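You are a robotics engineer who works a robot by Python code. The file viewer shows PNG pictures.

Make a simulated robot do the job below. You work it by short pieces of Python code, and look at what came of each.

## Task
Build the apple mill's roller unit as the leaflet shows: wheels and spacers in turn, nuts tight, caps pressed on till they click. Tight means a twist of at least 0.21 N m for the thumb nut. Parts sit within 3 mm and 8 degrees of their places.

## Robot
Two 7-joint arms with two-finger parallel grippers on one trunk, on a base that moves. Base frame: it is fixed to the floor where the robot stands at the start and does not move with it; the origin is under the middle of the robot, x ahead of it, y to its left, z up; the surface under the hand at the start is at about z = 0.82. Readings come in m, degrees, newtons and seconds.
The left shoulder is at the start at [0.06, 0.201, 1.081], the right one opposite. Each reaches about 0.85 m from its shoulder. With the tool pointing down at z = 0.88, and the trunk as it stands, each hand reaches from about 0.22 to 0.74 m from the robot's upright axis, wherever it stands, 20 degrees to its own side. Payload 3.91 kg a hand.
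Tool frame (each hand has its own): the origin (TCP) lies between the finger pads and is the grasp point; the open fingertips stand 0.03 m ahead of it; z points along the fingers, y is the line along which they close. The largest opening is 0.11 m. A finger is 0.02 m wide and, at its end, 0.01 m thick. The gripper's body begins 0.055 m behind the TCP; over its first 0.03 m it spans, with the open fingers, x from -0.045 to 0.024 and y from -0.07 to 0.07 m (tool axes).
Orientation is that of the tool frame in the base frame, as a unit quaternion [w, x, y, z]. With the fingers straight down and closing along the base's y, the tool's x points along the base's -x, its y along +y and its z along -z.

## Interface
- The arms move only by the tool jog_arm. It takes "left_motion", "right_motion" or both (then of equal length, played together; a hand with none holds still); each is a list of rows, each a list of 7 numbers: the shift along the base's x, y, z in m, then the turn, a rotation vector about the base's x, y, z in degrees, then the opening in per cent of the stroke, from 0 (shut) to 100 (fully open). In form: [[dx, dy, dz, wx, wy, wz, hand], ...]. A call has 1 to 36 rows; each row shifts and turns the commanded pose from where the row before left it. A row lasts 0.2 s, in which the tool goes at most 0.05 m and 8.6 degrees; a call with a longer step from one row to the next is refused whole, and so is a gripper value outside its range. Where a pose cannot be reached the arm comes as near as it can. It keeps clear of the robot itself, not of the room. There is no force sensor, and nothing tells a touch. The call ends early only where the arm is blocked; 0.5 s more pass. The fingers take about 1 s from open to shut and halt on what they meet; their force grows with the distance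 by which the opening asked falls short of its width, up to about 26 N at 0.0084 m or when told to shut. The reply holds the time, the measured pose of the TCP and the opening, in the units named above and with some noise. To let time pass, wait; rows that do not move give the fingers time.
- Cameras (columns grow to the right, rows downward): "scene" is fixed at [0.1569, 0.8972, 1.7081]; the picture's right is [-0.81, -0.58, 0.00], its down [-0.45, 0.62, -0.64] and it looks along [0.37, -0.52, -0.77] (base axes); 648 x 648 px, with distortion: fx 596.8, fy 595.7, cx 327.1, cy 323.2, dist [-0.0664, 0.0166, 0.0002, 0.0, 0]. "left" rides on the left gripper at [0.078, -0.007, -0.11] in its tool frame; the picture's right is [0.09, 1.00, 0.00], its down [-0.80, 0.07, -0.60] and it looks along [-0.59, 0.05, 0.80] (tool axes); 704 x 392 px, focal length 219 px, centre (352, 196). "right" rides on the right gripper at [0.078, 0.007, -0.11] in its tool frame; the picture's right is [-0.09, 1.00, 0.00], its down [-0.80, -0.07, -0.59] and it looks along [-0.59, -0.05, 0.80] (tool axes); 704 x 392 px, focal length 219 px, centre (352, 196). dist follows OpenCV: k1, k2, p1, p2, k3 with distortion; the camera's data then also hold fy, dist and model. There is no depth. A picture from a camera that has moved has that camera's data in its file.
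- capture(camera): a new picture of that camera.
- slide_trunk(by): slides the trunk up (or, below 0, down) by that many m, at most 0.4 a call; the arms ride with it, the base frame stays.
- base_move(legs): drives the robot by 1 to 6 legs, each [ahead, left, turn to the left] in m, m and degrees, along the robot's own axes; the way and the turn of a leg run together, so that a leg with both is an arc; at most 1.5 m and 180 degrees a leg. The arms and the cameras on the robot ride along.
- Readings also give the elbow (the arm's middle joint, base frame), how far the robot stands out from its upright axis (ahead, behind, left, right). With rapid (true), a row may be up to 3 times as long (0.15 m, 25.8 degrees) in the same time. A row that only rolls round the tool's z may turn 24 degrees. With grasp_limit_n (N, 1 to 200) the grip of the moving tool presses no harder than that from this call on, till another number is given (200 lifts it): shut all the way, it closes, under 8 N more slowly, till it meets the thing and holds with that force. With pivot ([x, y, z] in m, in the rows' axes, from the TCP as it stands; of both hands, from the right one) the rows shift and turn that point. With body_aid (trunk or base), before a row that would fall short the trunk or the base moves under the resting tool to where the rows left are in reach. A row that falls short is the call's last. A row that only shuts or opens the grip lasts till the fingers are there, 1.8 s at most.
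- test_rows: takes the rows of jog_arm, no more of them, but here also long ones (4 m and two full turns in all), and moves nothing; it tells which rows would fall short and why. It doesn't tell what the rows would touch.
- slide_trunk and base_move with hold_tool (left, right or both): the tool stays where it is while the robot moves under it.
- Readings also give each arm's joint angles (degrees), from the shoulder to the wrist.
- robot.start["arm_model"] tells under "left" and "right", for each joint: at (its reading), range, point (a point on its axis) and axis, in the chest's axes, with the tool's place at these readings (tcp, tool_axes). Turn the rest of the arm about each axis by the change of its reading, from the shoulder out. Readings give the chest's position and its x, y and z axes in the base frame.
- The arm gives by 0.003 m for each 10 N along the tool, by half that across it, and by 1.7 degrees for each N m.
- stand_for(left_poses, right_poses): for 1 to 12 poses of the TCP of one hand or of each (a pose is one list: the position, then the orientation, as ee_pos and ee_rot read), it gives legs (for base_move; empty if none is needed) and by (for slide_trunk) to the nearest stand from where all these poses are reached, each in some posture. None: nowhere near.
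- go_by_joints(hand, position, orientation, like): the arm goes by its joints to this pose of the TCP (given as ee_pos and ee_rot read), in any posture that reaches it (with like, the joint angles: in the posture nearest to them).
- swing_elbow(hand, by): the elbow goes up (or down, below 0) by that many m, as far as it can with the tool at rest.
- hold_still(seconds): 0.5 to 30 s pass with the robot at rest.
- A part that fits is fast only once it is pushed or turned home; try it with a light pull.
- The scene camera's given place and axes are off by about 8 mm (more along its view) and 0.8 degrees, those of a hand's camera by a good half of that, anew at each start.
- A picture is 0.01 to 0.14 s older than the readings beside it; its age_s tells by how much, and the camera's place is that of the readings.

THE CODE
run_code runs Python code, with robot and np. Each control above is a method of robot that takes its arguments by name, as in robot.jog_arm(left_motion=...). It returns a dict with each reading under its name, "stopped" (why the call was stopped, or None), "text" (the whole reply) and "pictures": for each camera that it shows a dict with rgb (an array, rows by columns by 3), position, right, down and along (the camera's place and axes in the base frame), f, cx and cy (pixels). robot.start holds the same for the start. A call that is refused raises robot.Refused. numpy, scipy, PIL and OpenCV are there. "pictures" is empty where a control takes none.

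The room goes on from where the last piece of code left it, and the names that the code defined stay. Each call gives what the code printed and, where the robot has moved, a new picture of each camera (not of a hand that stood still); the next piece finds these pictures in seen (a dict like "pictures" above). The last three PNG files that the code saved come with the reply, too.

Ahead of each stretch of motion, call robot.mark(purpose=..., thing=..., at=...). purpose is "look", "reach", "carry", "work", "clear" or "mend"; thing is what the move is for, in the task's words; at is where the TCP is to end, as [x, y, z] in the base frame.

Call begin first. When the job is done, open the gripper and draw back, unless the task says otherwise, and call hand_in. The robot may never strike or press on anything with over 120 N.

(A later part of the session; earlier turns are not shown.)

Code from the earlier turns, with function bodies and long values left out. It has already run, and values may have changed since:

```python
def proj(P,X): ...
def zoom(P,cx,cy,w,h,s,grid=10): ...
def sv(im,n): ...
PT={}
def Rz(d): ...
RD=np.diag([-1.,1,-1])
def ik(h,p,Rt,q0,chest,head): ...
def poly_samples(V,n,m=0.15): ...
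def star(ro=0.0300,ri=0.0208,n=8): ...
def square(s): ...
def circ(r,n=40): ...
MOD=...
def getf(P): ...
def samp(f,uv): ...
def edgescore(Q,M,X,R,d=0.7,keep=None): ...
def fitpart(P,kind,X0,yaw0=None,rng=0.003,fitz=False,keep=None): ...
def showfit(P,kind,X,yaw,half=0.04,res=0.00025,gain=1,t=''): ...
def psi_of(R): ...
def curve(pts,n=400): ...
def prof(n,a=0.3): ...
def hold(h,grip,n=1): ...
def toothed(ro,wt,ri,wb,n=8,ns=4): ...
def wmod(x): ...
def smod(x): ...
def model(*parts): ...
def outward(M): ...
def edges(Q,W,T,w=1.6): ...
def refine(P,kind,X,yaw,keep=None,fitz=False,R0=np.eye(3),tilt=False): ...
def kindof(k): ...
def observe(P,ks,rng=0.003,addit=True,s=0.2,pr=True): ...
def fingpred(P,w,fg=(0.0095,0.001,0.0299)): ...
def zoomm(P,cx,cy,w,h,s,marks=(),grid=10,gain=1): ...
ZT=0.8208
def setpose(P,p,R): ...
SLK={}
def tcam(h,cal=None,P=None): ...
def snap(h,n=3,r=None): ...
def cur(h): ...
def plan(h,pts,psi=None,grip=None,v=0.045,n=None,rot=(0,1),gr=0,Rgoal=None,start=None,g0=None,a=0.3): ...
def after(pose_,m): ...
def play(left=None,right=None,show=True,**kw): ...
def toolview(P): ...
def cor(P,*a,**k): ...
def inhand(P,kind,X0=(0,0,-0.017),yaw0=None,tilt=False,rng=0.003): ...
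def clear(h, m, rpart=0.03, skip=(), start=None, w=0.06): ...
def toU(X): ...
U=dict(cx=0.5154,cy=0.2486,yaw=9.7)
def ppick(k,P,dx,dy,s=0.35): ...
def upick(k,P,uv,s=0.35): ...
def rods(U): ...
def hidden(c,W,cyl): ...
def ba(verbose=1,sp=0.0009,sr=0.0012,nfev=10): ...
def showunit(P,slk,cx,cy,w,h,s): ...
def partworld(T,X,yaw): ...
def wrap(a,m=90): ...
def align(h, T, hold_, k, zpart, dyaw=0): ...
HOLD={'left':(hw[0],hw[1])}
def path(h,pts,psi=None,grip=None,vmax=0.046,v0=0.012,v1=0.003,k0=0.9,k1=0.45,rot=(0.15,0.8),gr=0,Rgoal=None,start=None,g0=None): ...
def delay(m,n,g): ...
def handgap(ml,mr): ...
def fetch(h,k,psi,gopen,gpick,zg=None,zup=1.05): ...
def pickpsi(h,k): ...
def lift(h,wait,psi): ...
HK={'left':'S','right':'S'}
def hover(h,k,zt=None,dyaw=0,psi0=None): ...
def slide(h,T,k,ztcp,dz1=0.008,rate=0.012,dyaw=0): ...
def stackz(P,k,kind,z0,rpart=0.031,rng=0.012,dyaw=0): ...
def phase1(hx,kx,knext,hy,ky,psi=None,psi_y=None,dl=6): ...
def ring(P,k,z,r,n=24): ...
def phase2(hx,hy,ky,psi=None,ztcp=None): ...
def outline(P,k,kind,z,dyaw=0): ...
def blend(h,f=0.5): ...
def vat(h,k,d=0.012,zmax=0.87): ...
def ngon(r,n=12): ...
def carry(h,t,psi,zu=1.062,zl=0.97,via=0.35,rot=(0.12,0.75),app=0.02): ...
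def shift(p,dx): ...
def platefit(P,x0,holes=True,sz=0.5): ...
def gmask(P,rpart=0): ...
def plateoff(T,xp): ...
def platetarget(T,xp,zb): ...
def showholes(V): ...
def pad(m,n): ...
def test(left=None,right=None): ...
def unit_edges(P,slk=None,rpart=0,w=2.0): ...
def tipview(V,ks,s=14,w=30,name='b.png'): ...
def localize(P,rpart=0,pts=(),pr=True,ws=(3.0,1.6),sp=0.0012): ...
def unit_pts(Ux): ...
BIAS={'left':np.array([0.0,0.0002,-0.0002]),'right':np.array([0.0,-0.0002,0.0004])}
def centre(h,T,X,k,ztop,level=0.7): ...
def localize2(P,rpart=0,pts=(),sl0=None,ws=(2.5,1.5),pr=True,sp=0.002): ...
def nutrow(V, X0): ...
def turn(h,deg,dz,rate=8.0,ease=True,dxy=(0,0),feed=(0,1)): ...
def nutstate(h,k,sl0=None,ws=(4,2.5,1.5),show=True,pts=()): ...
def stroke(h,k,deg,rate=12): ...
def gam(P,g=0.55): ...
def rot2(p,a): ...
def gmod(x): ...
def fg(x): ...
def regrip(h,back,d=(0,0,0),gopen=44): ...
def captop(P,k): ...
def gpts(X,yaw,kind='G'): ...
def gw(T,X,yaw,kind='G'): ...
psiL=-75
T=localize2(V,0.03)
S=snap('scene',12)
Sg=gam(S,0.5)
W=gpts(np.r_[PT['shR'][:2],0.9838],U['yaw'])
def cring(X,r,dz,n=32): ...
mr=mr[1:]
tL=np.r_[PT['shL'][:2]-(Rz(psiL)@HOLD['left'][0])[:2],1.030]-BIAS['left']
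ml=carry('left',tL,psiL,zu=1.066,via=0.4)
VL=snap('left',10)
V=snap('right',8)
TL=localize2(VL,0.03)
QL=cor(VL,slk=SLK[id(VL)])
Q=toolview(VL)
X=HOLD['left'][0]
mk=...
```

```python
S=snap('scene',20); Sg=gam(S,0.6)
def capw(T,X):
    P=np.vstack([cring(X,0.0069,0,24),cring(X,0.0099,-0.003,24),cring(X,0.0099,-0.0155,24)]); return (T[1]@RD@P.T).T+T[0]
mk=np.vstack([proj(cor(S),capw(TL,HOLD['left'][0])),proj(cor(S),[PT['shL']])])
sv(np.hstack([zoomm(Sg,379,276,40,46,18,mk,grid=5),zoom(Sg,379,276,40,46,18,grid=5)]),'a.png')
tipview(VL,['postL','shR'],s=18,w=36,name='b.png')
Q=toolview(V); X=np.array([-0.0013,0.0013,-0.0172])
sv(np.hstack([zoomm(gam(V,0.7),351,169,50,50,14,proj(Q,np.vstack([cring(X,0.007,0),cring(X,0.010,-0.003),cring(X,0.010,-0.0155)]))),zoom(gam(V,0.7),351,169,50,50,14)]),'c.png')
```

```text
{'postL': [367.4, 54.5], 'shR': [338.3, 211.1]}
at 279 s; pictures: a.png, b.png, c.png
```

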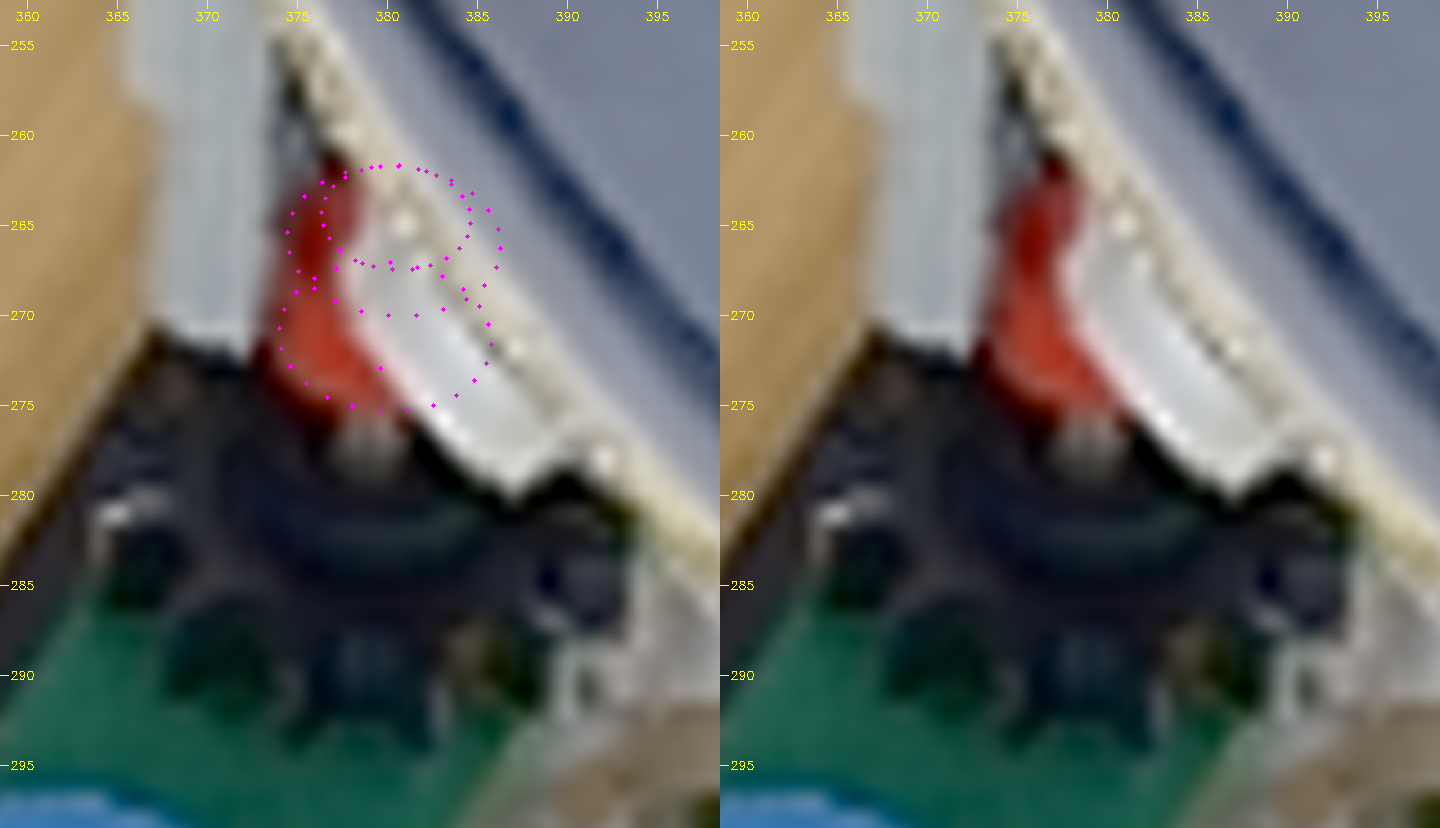

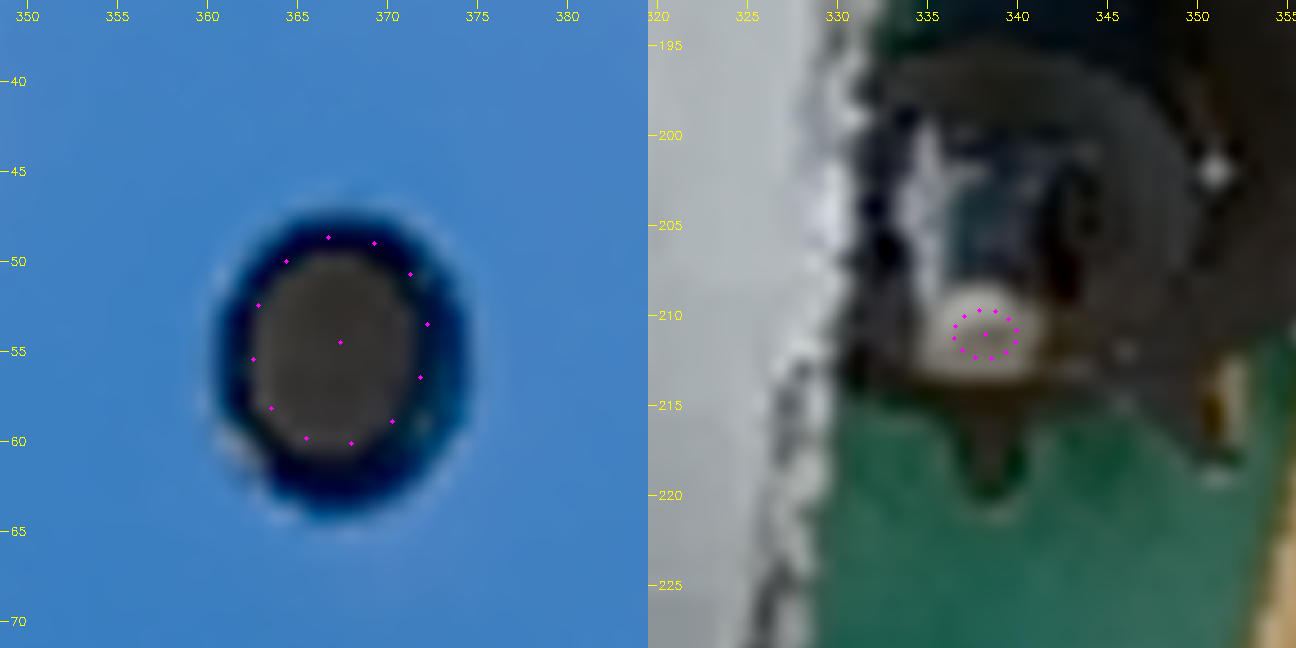

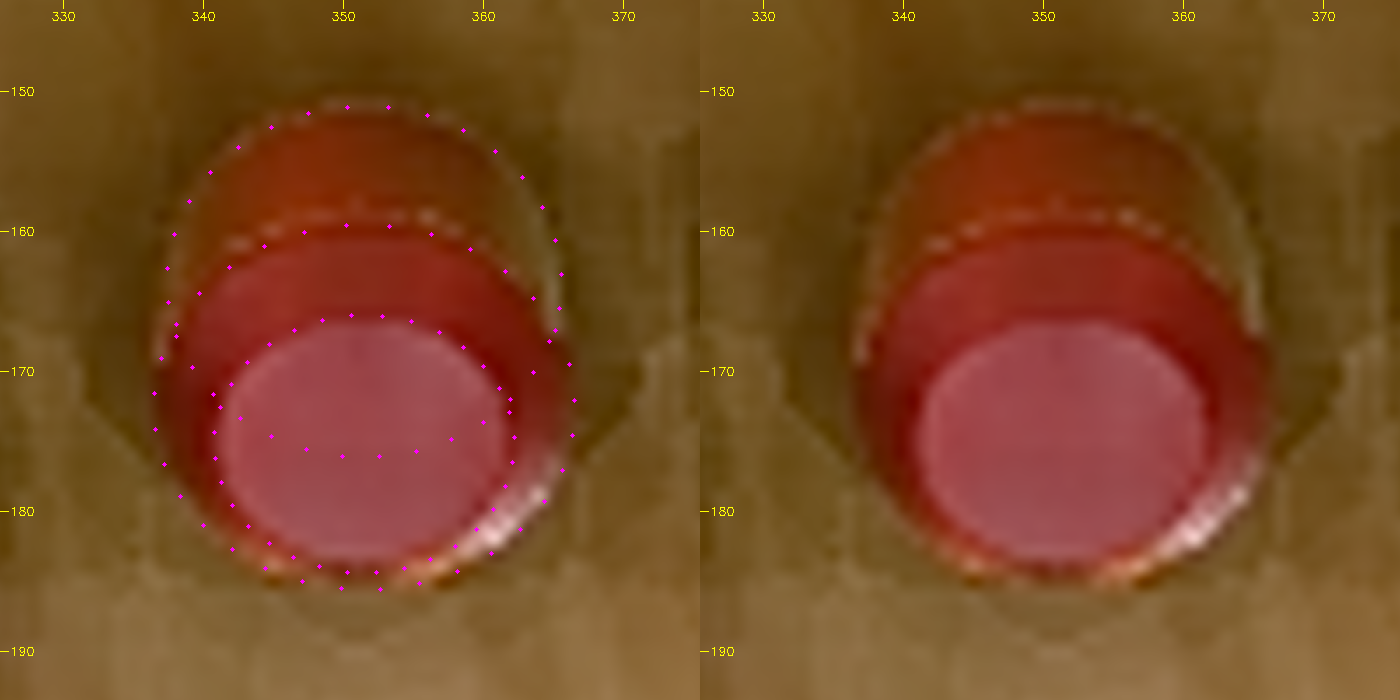

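```python
TL=localize2(VL,0.03,pts=[(PT['postL'],np.array([366.9,55.2]),0.15),(PT['shR'],np.array([338.0,211.2]),0.2)],sl0=SLK[id(VL)]); print(TL[0],TL[0]-cur('left')[0])
Tb=blend('left',0.8)
pg,Rg=centre('left',Tb,HOLD['left'][0],'shL',0.9880+0.0155); p=cur('left')[0]; print(pg,p)
m1=plan('left',[np.r_[pg[:2],p[2]-0.0015]],Rgoal=Rg,n=2,a=0.01)
m2=plan('left',[pg],start=after(cur('left'),m1),n=4,a=0.01)
m=np.vstack([m1,m2]); print(np.round(m,4))
robot.mark(purpose='carry',thing='cap onto the left shaft pin',at=pg.tolist())
r=play(left=m)
def capcheck(h,k,name='b.png',ref=None):
    Vv=snap(h,10); T_=localize2(Vv,0.03); print('true',T_[0],'minus cmd',np.round((T_[0]-cur(h)[0])*1e3,2),'cap bottom z %.4f'%(T_[0][2]+HOLD[h][0][2]-0.0155))
    Qw=cor(Vv,slk=SLK[id(Vv)]); Qt=toolview(Vv); X=HOLD[h][0]
    mk=np.vstack([proj(Qw,gpts(np.r_[PT[k][:2],0.9838],U['yaw'])),proj(Qt,np.vstack([cring(X,0.0069,0,24),cring(X,0.0099,-0.0155,24)]))])
    cx=347 if h=='left' else 350
    sv(np.hstack([zoomm(gam(Vv,0.55),cx,162,64,76,12,mk),zoom(gam(Vv,0.55),cx,162,64,76,12)]),name); return Vv,T_
VL,TL=capcheck('left','shL')
```

```text
loc left [ 0.36 -0.24 -1.09] [ 0.   -0.03  0.35] n 165 med 0.08 sd [0.14 0.18 0.25] 0.07
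[0.5118 0.2705 1.0291] [ 0.0004 -0.0002 -0.0011]
part off [ 0.3  -0.35 19.02] top z 1.0121 tilt [ 0.04 -0.  ]
[0.5112 0.2711 1.0216] [0.5114 0.2707 1.0302]
[[-0.0001  0.0002 -0.0008  0.0009  0.014   0.      0.    ]
 [-0.0001  0.0002 -0.0008  0.0009  0.014   0.      0.    ]
 [ 0.      0.     -0.0018  0.      0.      0.      0.    ]
 [-0.     -0.     -0.0018  0.      0.      0.      0.    ]
 [ 0.      0.     -0.0018  0.      0.      0.      0.    ]
 [ 0.      0.     -0.0018  0.      0.      0.      0.    ]]
left n 6 t 280.6 p [0.5112 0.2711 1.0216] psi -75.00 w 0.0187 cam [-0.6  0.7 -0.5] [-0.04  0.02  0.42] rd [ 0.8 -0.2 -0.5] q [-1.1, 37.2, 42.0, 102.4, -42.4, 69.8, -21.9] cz 1.0799
loc left [-0.11 -0.52 -0.23] [ 0.18 -0.13  0.37] n 163 med 0.08 sd [0.22 0.21 0.35] 0.09
true [0.5111 0.2706 1.0214] minus cmd [-0.11 -0.52 -0.23] cap bottom z 0.9887
at 281 s; pictures: scene, left, b.png
```

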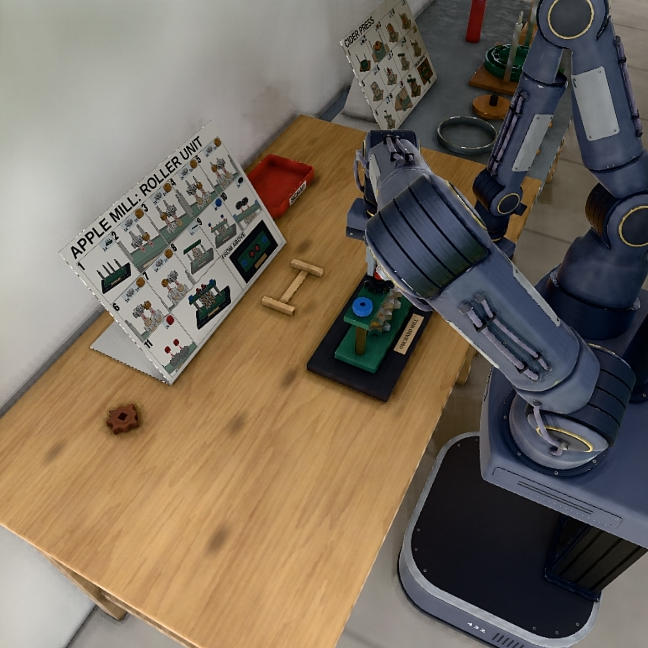

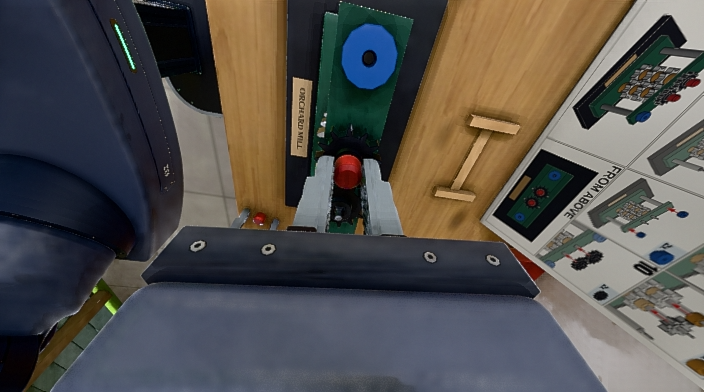

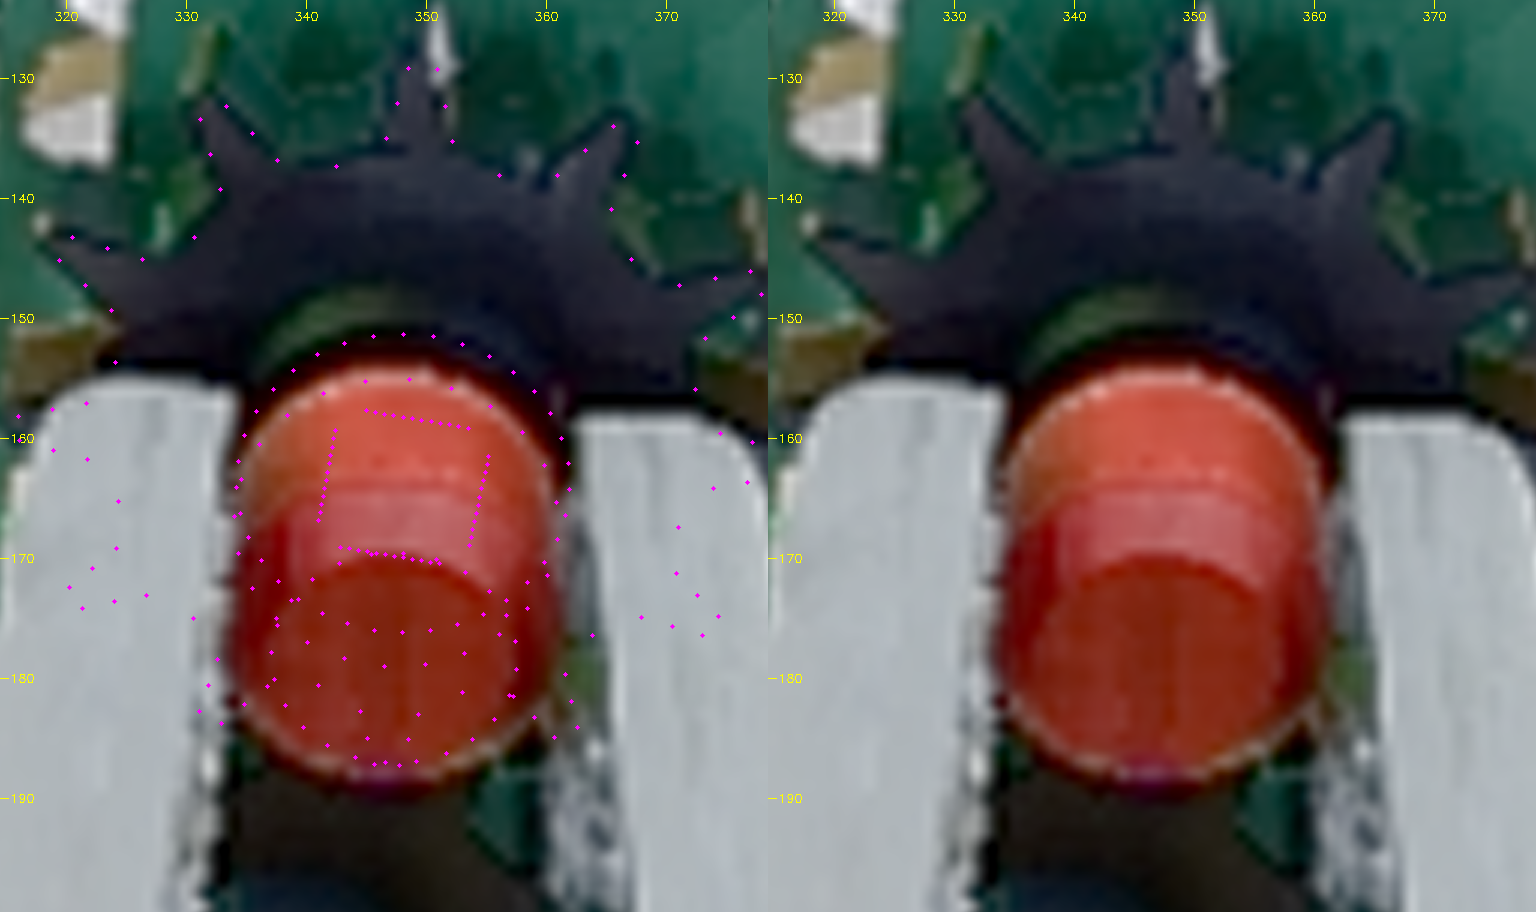

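```python
p=cur('left')[0]; g=np.r_[p[:2],1.0115]
m=plan('left',[g],n=6,a=0.01)
robot.mark(purpose='work',thing='press the left cap home',at=g.tolist())
r=play(left=m)
VL,TL=capcheck('left','shL')
```

```text
left n 6 t 282.0 p [0.5112 0.2711 1.0115] psi -75.00 w 0.0187 cam [-0.  -0.2  5.3] [-0.12 -0.18  0.32] rd [-0.1 -1.5  5.4] q [-1.1, 37.7, 41.6, 102.7, -42.9, 69.0, -21.6] cz 1.082
loc left [ 0.28 -0.72  5.17] [ 0.07 -0.23  0.33] n 162 med 0.08 sd [0.22 0.2  0.34] 0.09
true [0.5114 0.2704 1.0167] minus cmd [ 0.28 -0.72  5.17] cap bottom z 0.9840
at 282 s; pictures: scene, left, b.png
```

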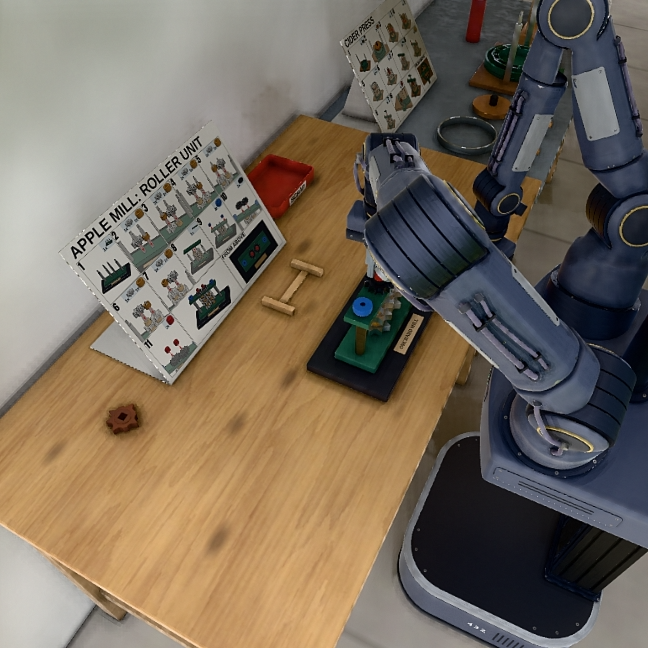

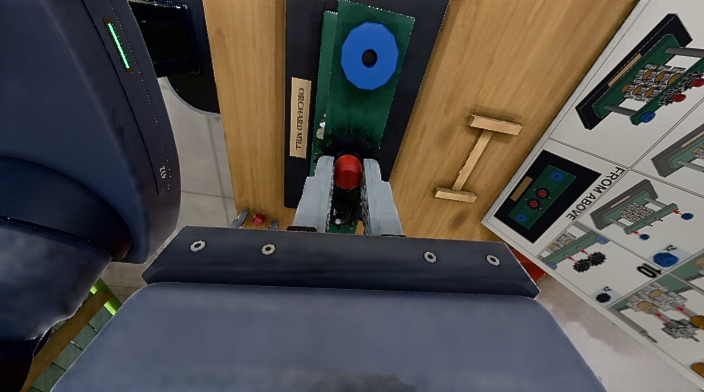

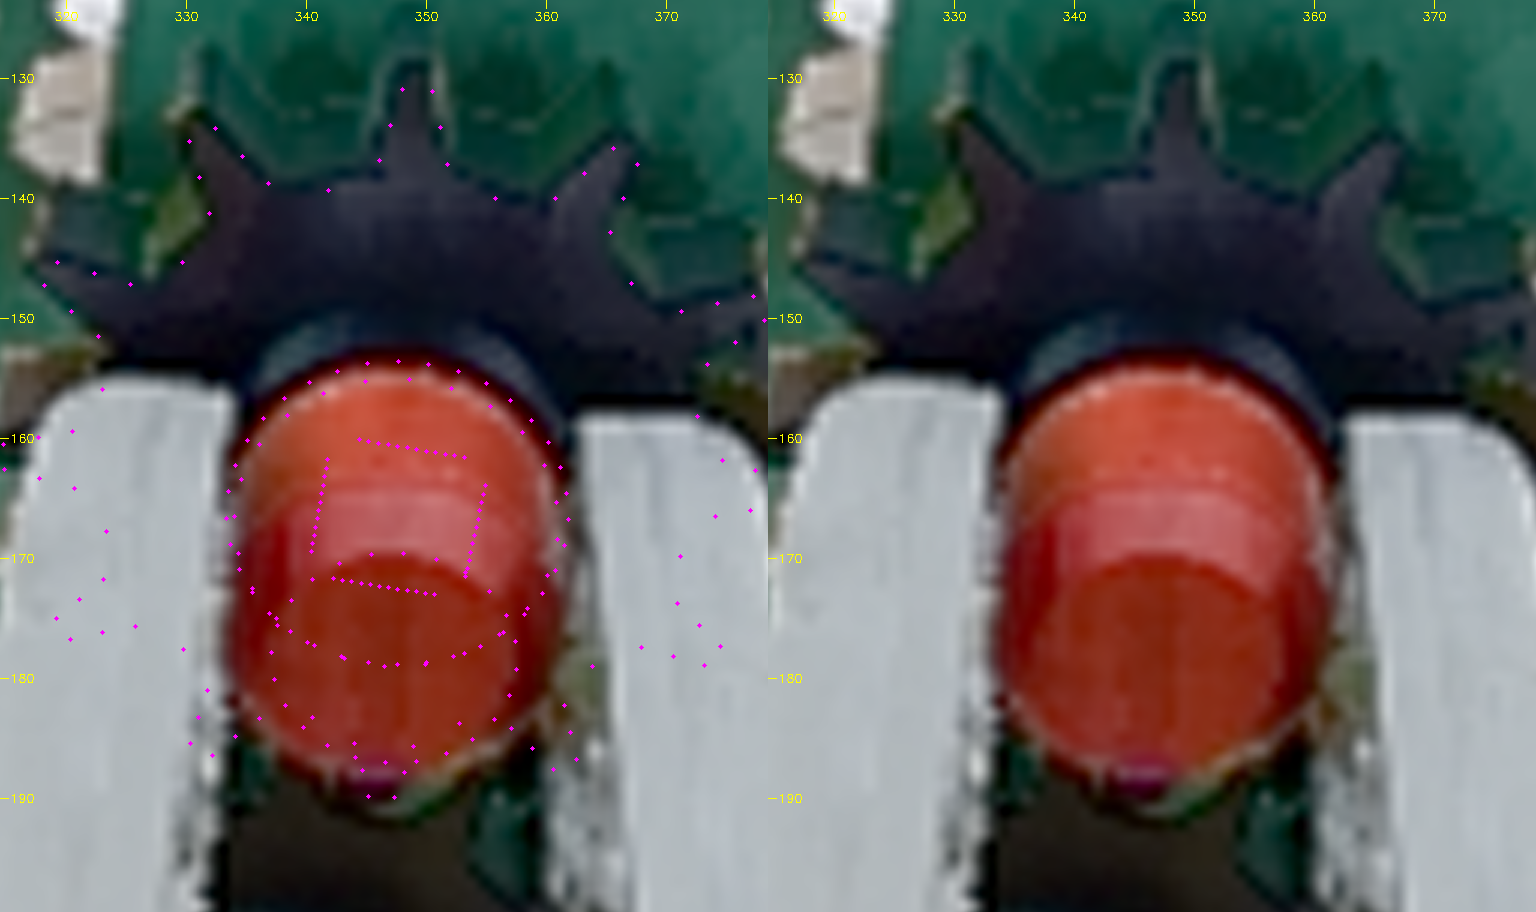

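```python
VLp1=VL
p=cur('left')[0]; g=np.r_[p[:2],1.008]
m=plan('left',[g],n=2,a=0.01)
robot.mark(purpose='work',thing='press the left cap home',at=g.tolist())
r=play(left=m)
VL,TL=capcheck('left','shL')
```

```text
left n 2 t 282.7 p [0.5112 0.2711 1.008 ] psi -75.00 w 0.0188 cam [-0.7  0.9  5.9] [-0.14 -0.02  0.38] rd [ 0.5 -1.3  5.4] q [-1.1, 38.1, 41.4, 102.8, -43.1, 68.6, -21.6] cz 1.082
loc left [ 0.47 -1.05  5.44] [ 0.05 -0.19  0.24] n 160 med 0.06 sd [0.2  0.2  0.32] 0.08
true [0.5116 0.27   1.0134] minus cmd [ 0.47 -1.05  5.44] cap bottom z 0.9807
at 283 s; pictures: scene, left, b.png
```

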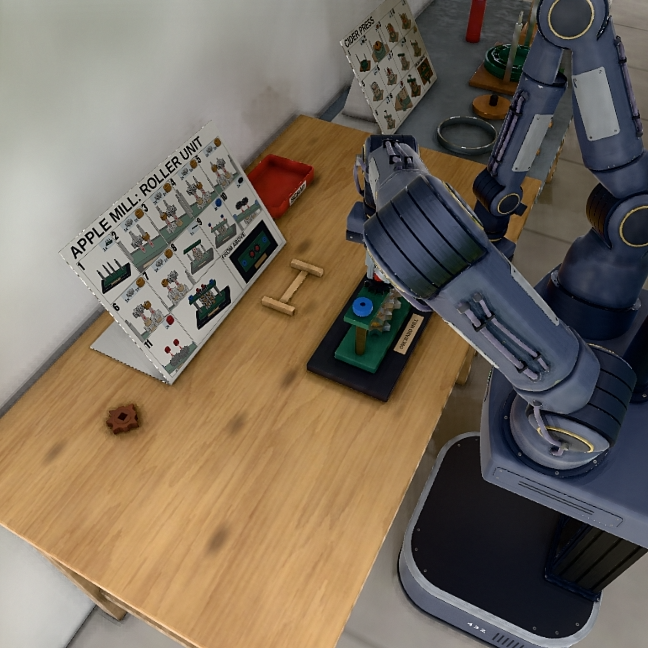

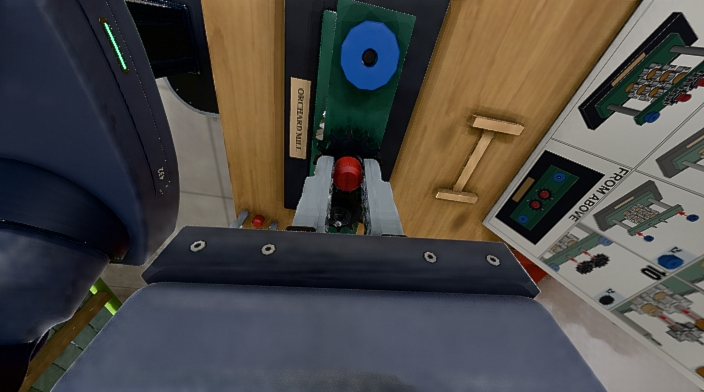

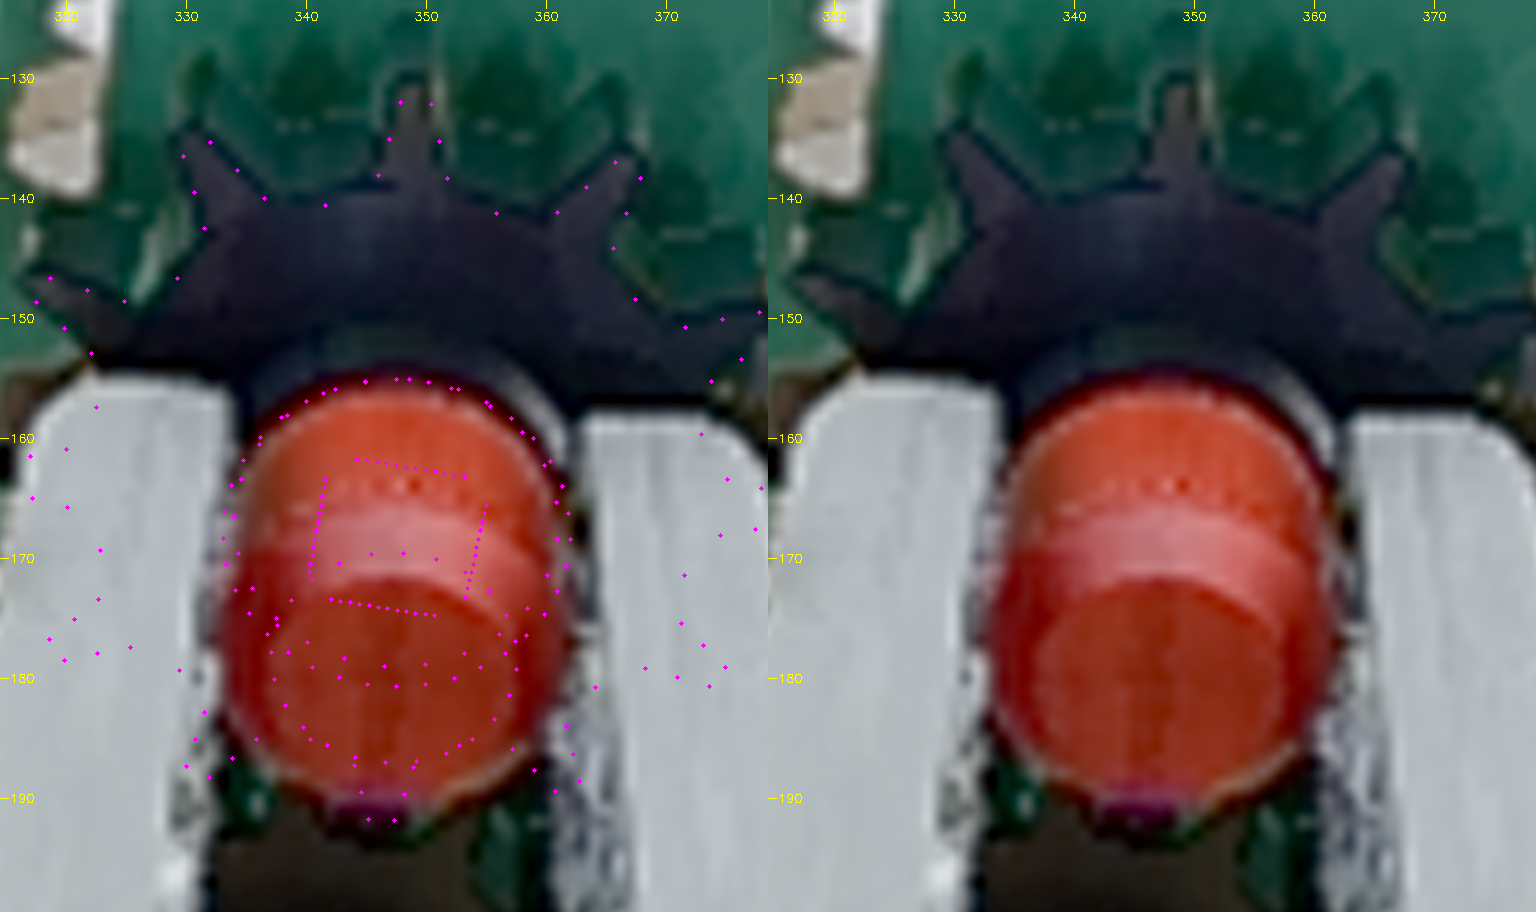

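```python
VLp2=VL
HOLD['left']=(np.array([0.0,0,-0.0141]),0)
p=cur('left')[0]; g=np.r_[p[:2],1.0168]
m=plan('left',[g],n=4,a=0.2)
robot.mark(purpose='work',thing='try the left cap with a light pull',at=g.tolist())
r=play(left=m)
VL,TL=capcheck('left','shL')
```

```text
left n 4 t 283.9 p [0.5112 0.2711 1.0168] psi -75.00 w 0.0185 cam [0.4 0.4 0.9] [-0.19 -0.09  0.43] rd [ 0.5  0.8 -0.3] q [-1.2, 37.6, 41.5, 102.6, -42.6, 69.1, -21.8] cz 1.0806
loc left [ 0.59 -0.55  0.21] [ 0.08 -0.09  0.35] n 163 med 0.08 sd [0.21 0.2  0.33] 0.09
true [0.5118 0.2705 1.017 ] minus cmd [ 0.59 -0.55  0.21] cap bottom z 0.9874
at 284 s; pictures: scene, left, b.png
```

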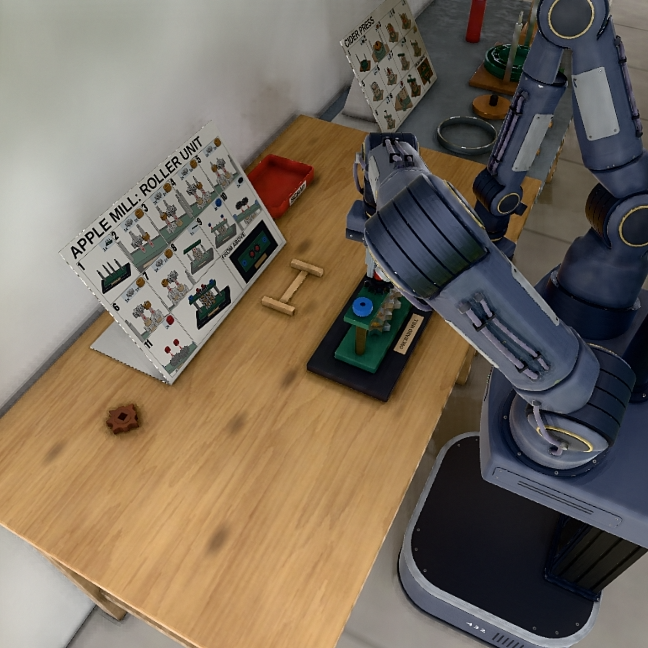

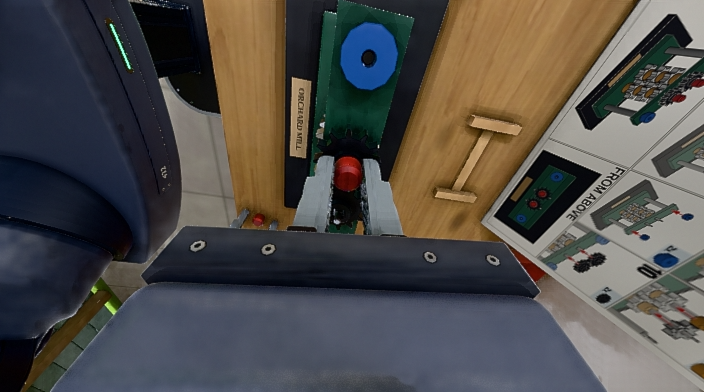

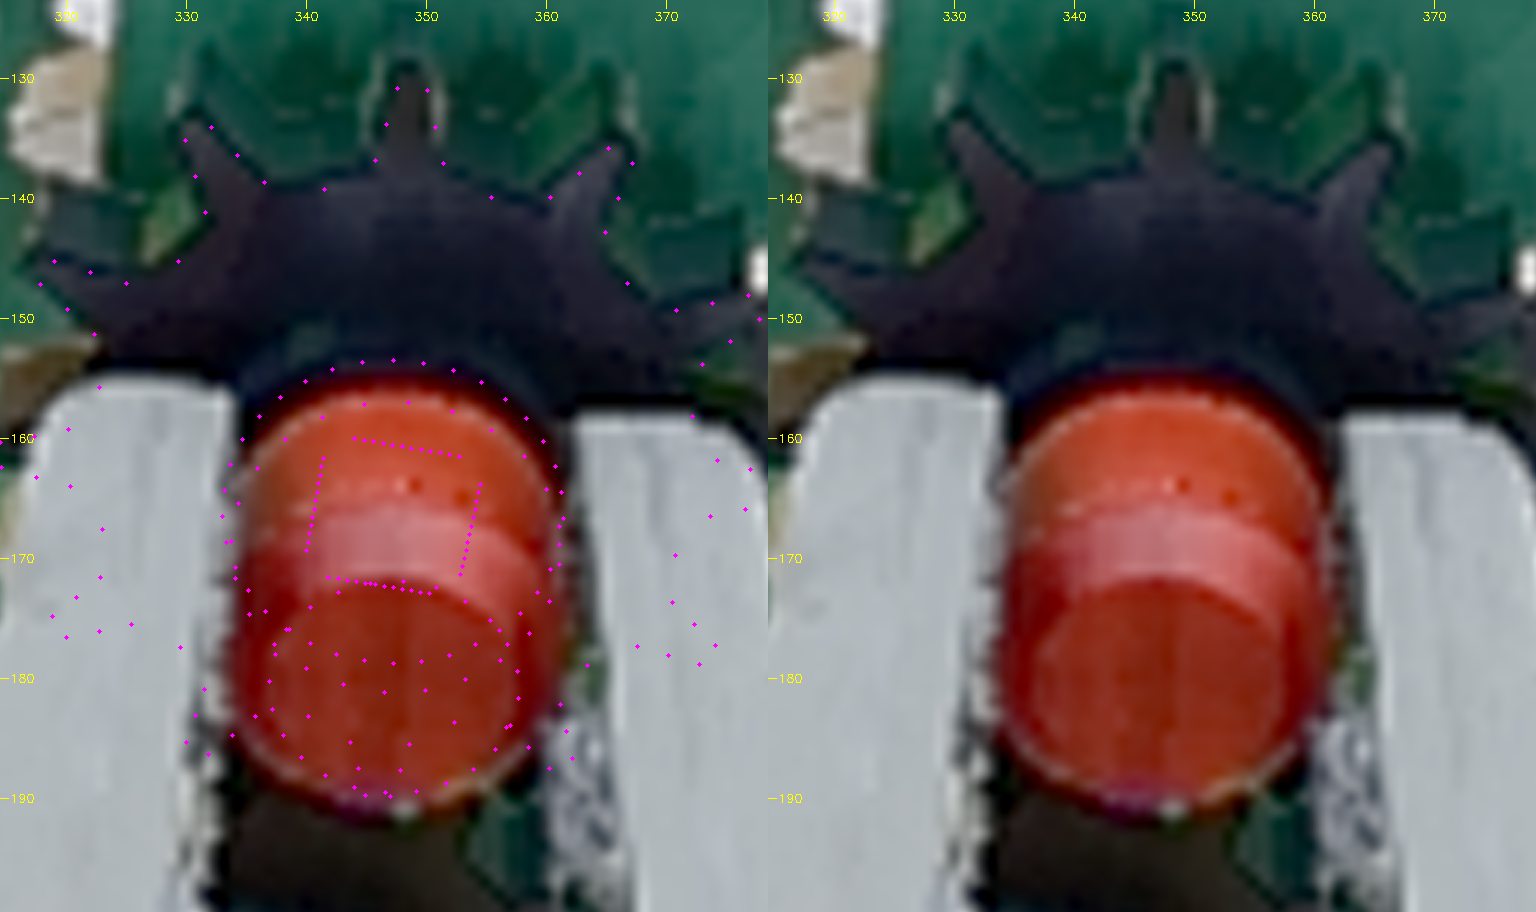

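```python
p=cur('left')[0]; g=np.r_[p[:2],1.040]
m=plan('left',[g],n=4,a=0.3)
robot.mark(purpose='mend',thing='lift the left cap clear of its pin',at=g.tolist())
r=play(left=m)
VL,TL=capcheck('left','shL')
TL=localize2(VL,0.03,sl0=SLK[id(VL)])
tipview(VL,['postL','shR'],s=18,w=36,name='c.png')
S=snap('scene',20); Sg=gam(S,0.6)
mk=np.vstack([proj(cor(S),capw(TL,HOLD['left'][0])),proj(cor(S),[PT['shL']])])
sv(np.hstack([zoomm(Sg,379,272,40,46,18,mk,grid=5),zoom(Sg,379,272,40,46,18,grid=5)]),'a.png')
print(np.unique(np.round(np.linalg.norm(MOD['G'][0][MOD['G'][2]==2][:,:2],axis=1),4)))
```

```text
left n 4 t 285.0 p [0.5112 0.2711 1.04  ] psi -75.00 w 0.0185 cam [-0.6  0.3 -0.1] [-0.12 -0.08  0.5 ] rd [-0.6  0.3  0.4] q [-1.5, 35.6, 42.6, 100.8, -40.5, 72.2, -23.2] cz 1.0806
loc left [ 0.16 -0.42 -0.63] [ 0.06 -0.13  0.35] n 170 med 0.06 sd [0.25 0.24 0.38] 0.09
true [0.5113 0.2707 1.0394] minus cmd [ 0.16 -0.42 -0.63] cap bottom z 1.0098
loc left [ 0.16 -0.42 -0.63] [ 0.06 -0.13  0.34] n 170 med 0.06 sd [0.25 0.24 0.38] 0.09
{'postL': [366.5, 54.5], 'shR': [338.9, 204.3]}
[0.0104]
at 285 s; pictures: scene, left, b.png, c.png, a.png
```

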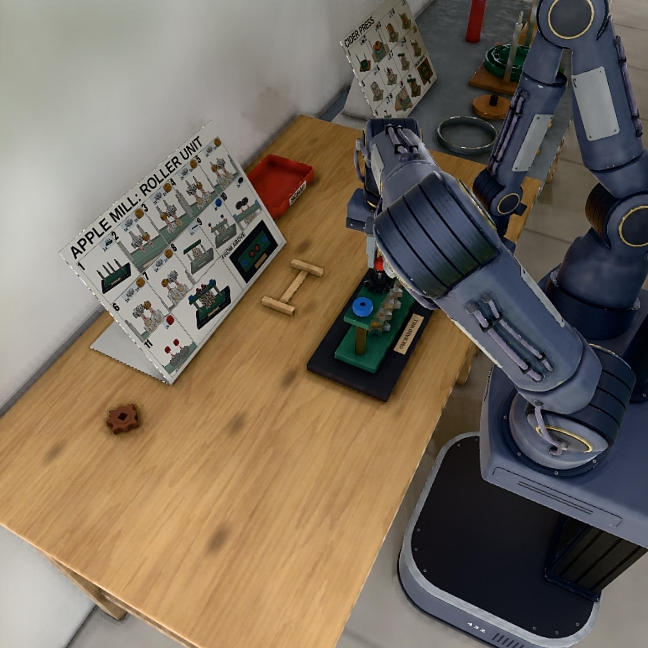

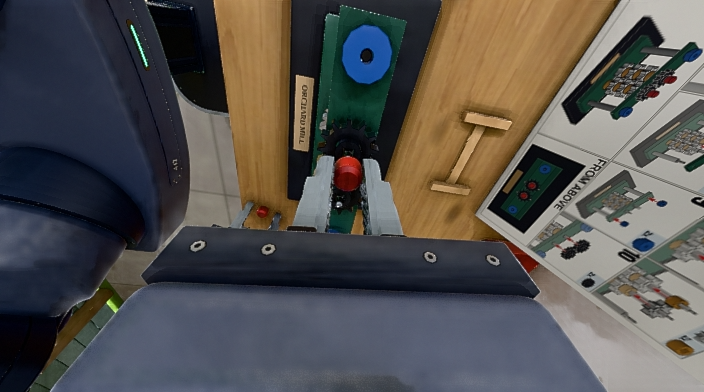

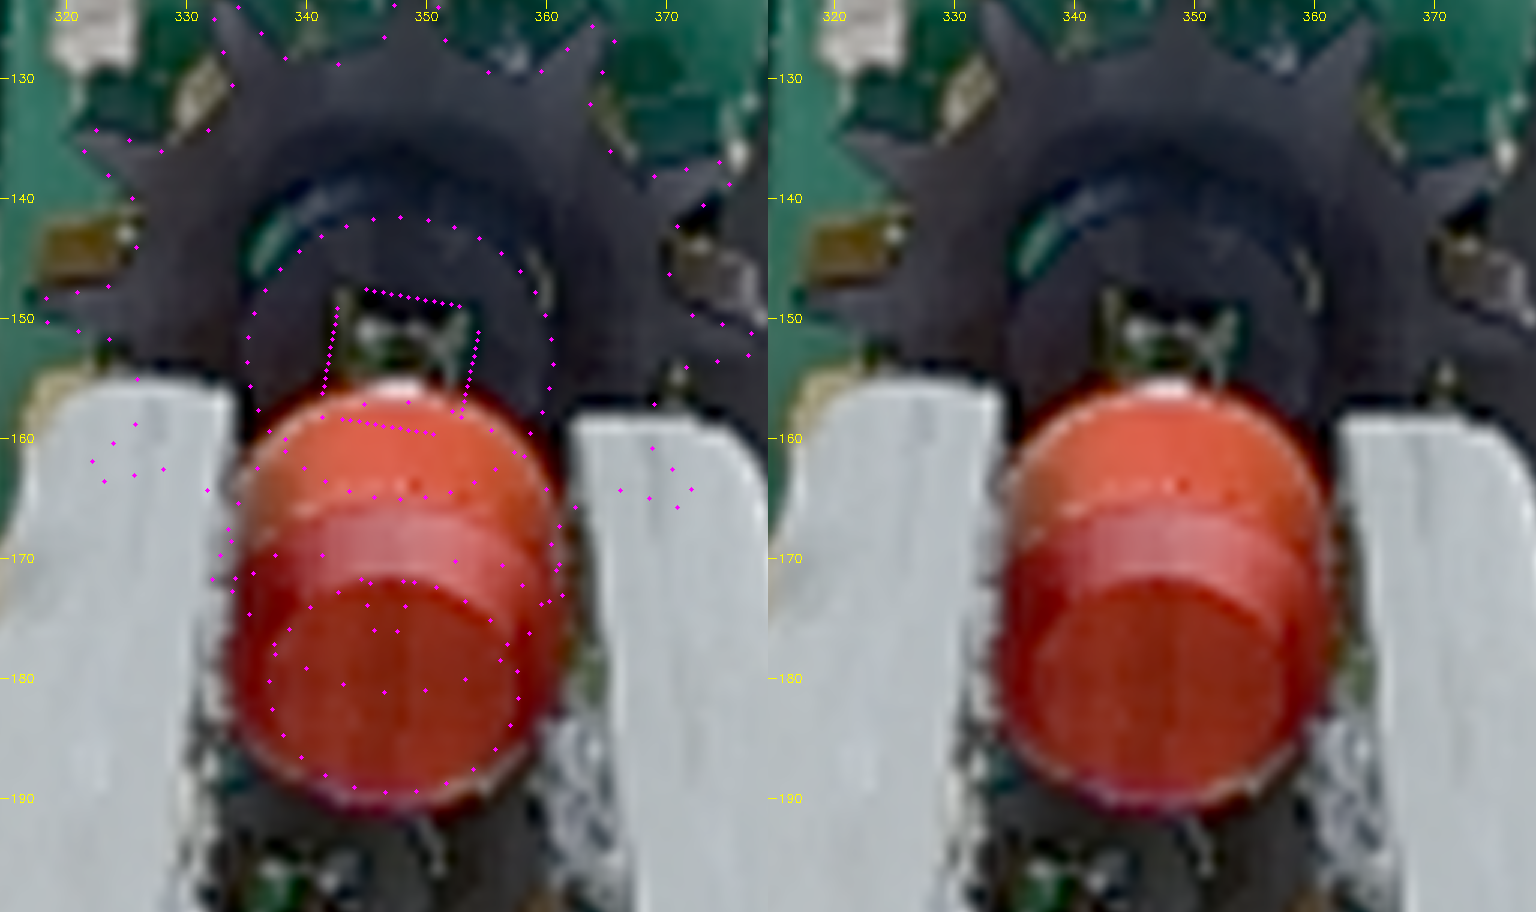

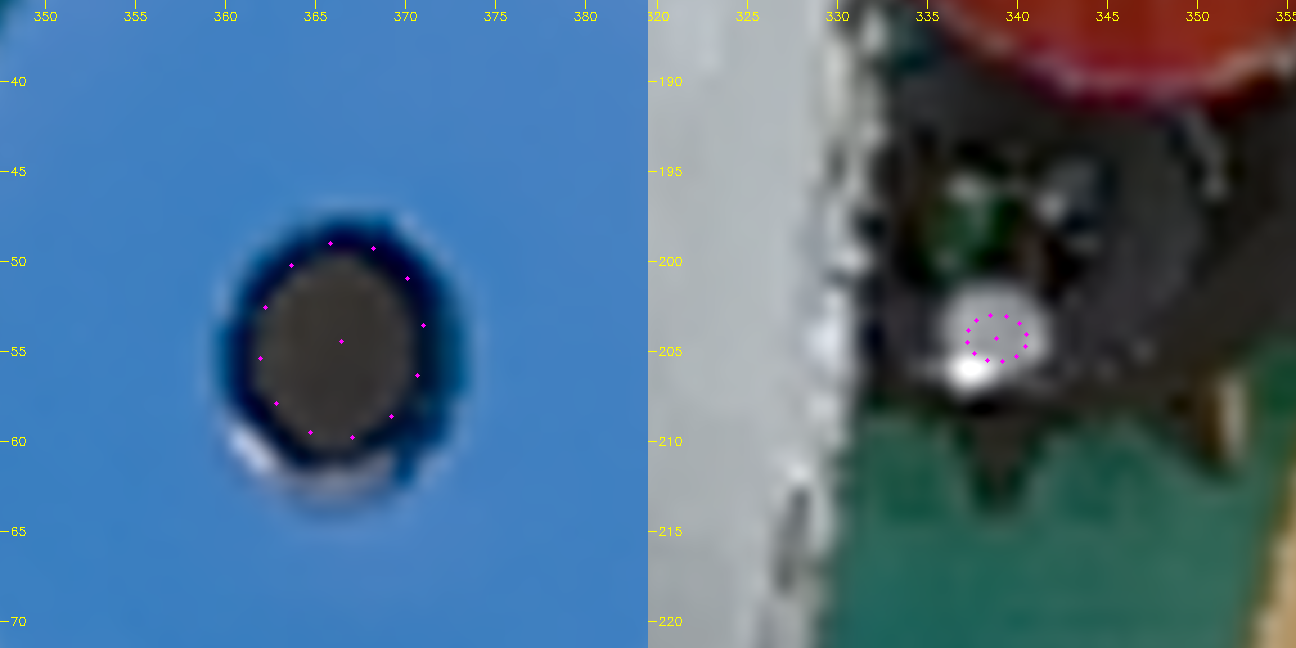

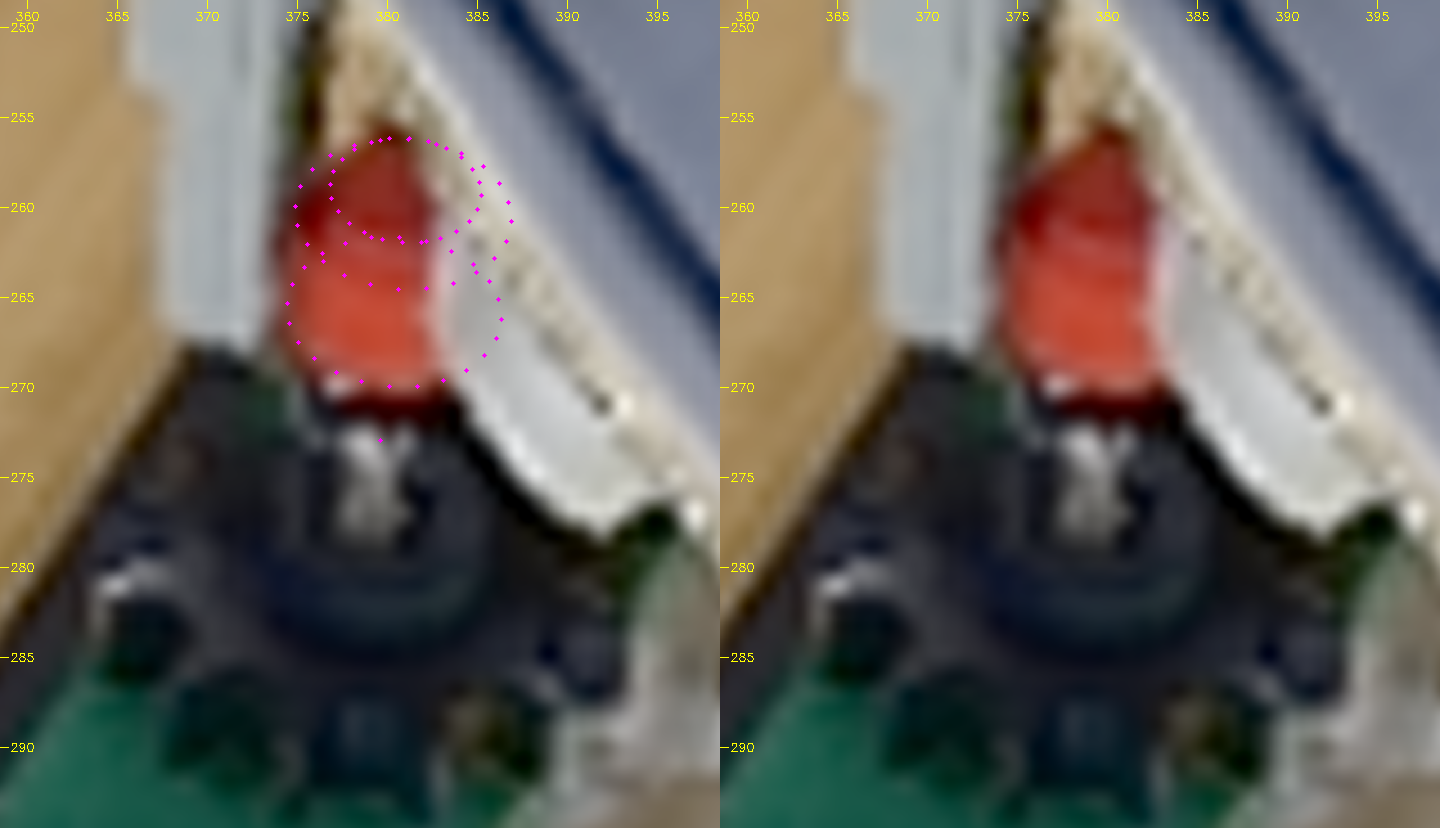

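```python
p=cur('left')[0]; g=np.r_[p[0]+0.0001,p[1]+0.0001,1.0143]
m=path('left',[g],vmax=0.006,v0=0.004,k0=0.4,v1=0.002,k1=0.25); print(np.round(m[:,2],4))
robot.mark(purpose='mend',thing='set the left cap on its pin again',at=g.tolist())
r=play(left=m)
VL,TL=capcheck('left','shL')
```

```text
[-0.0042 -0.0053 -0.0048 -0.0038 -0.0031 -0.0025 -0.002 ]
left n 7 t 286.6 p [0.5113 0.2712 1.0143] psi -75.00 w 0.0185 cam [-0.8 -2.1 -0.4] [-0.15 -0.07  0.47] rd [ 0.6 -0.6  0. ] q [-1.6, 37.6, 40.9, 102.8, -42.6, 68.6, -21.7] cz 1.0806
loc left [ 0.27 -1.18  0.38] [ 0.05 -0.15  0.38] n 162 med 0.07 sd [0.21 0.22 0.33] 0.09
true [0.5115 0.27   1.0147] minus cmd [ 0.27 -1.18  0.38] cap bottom z 0.9851
at 287 s; pictures: scene, left, b.png
```

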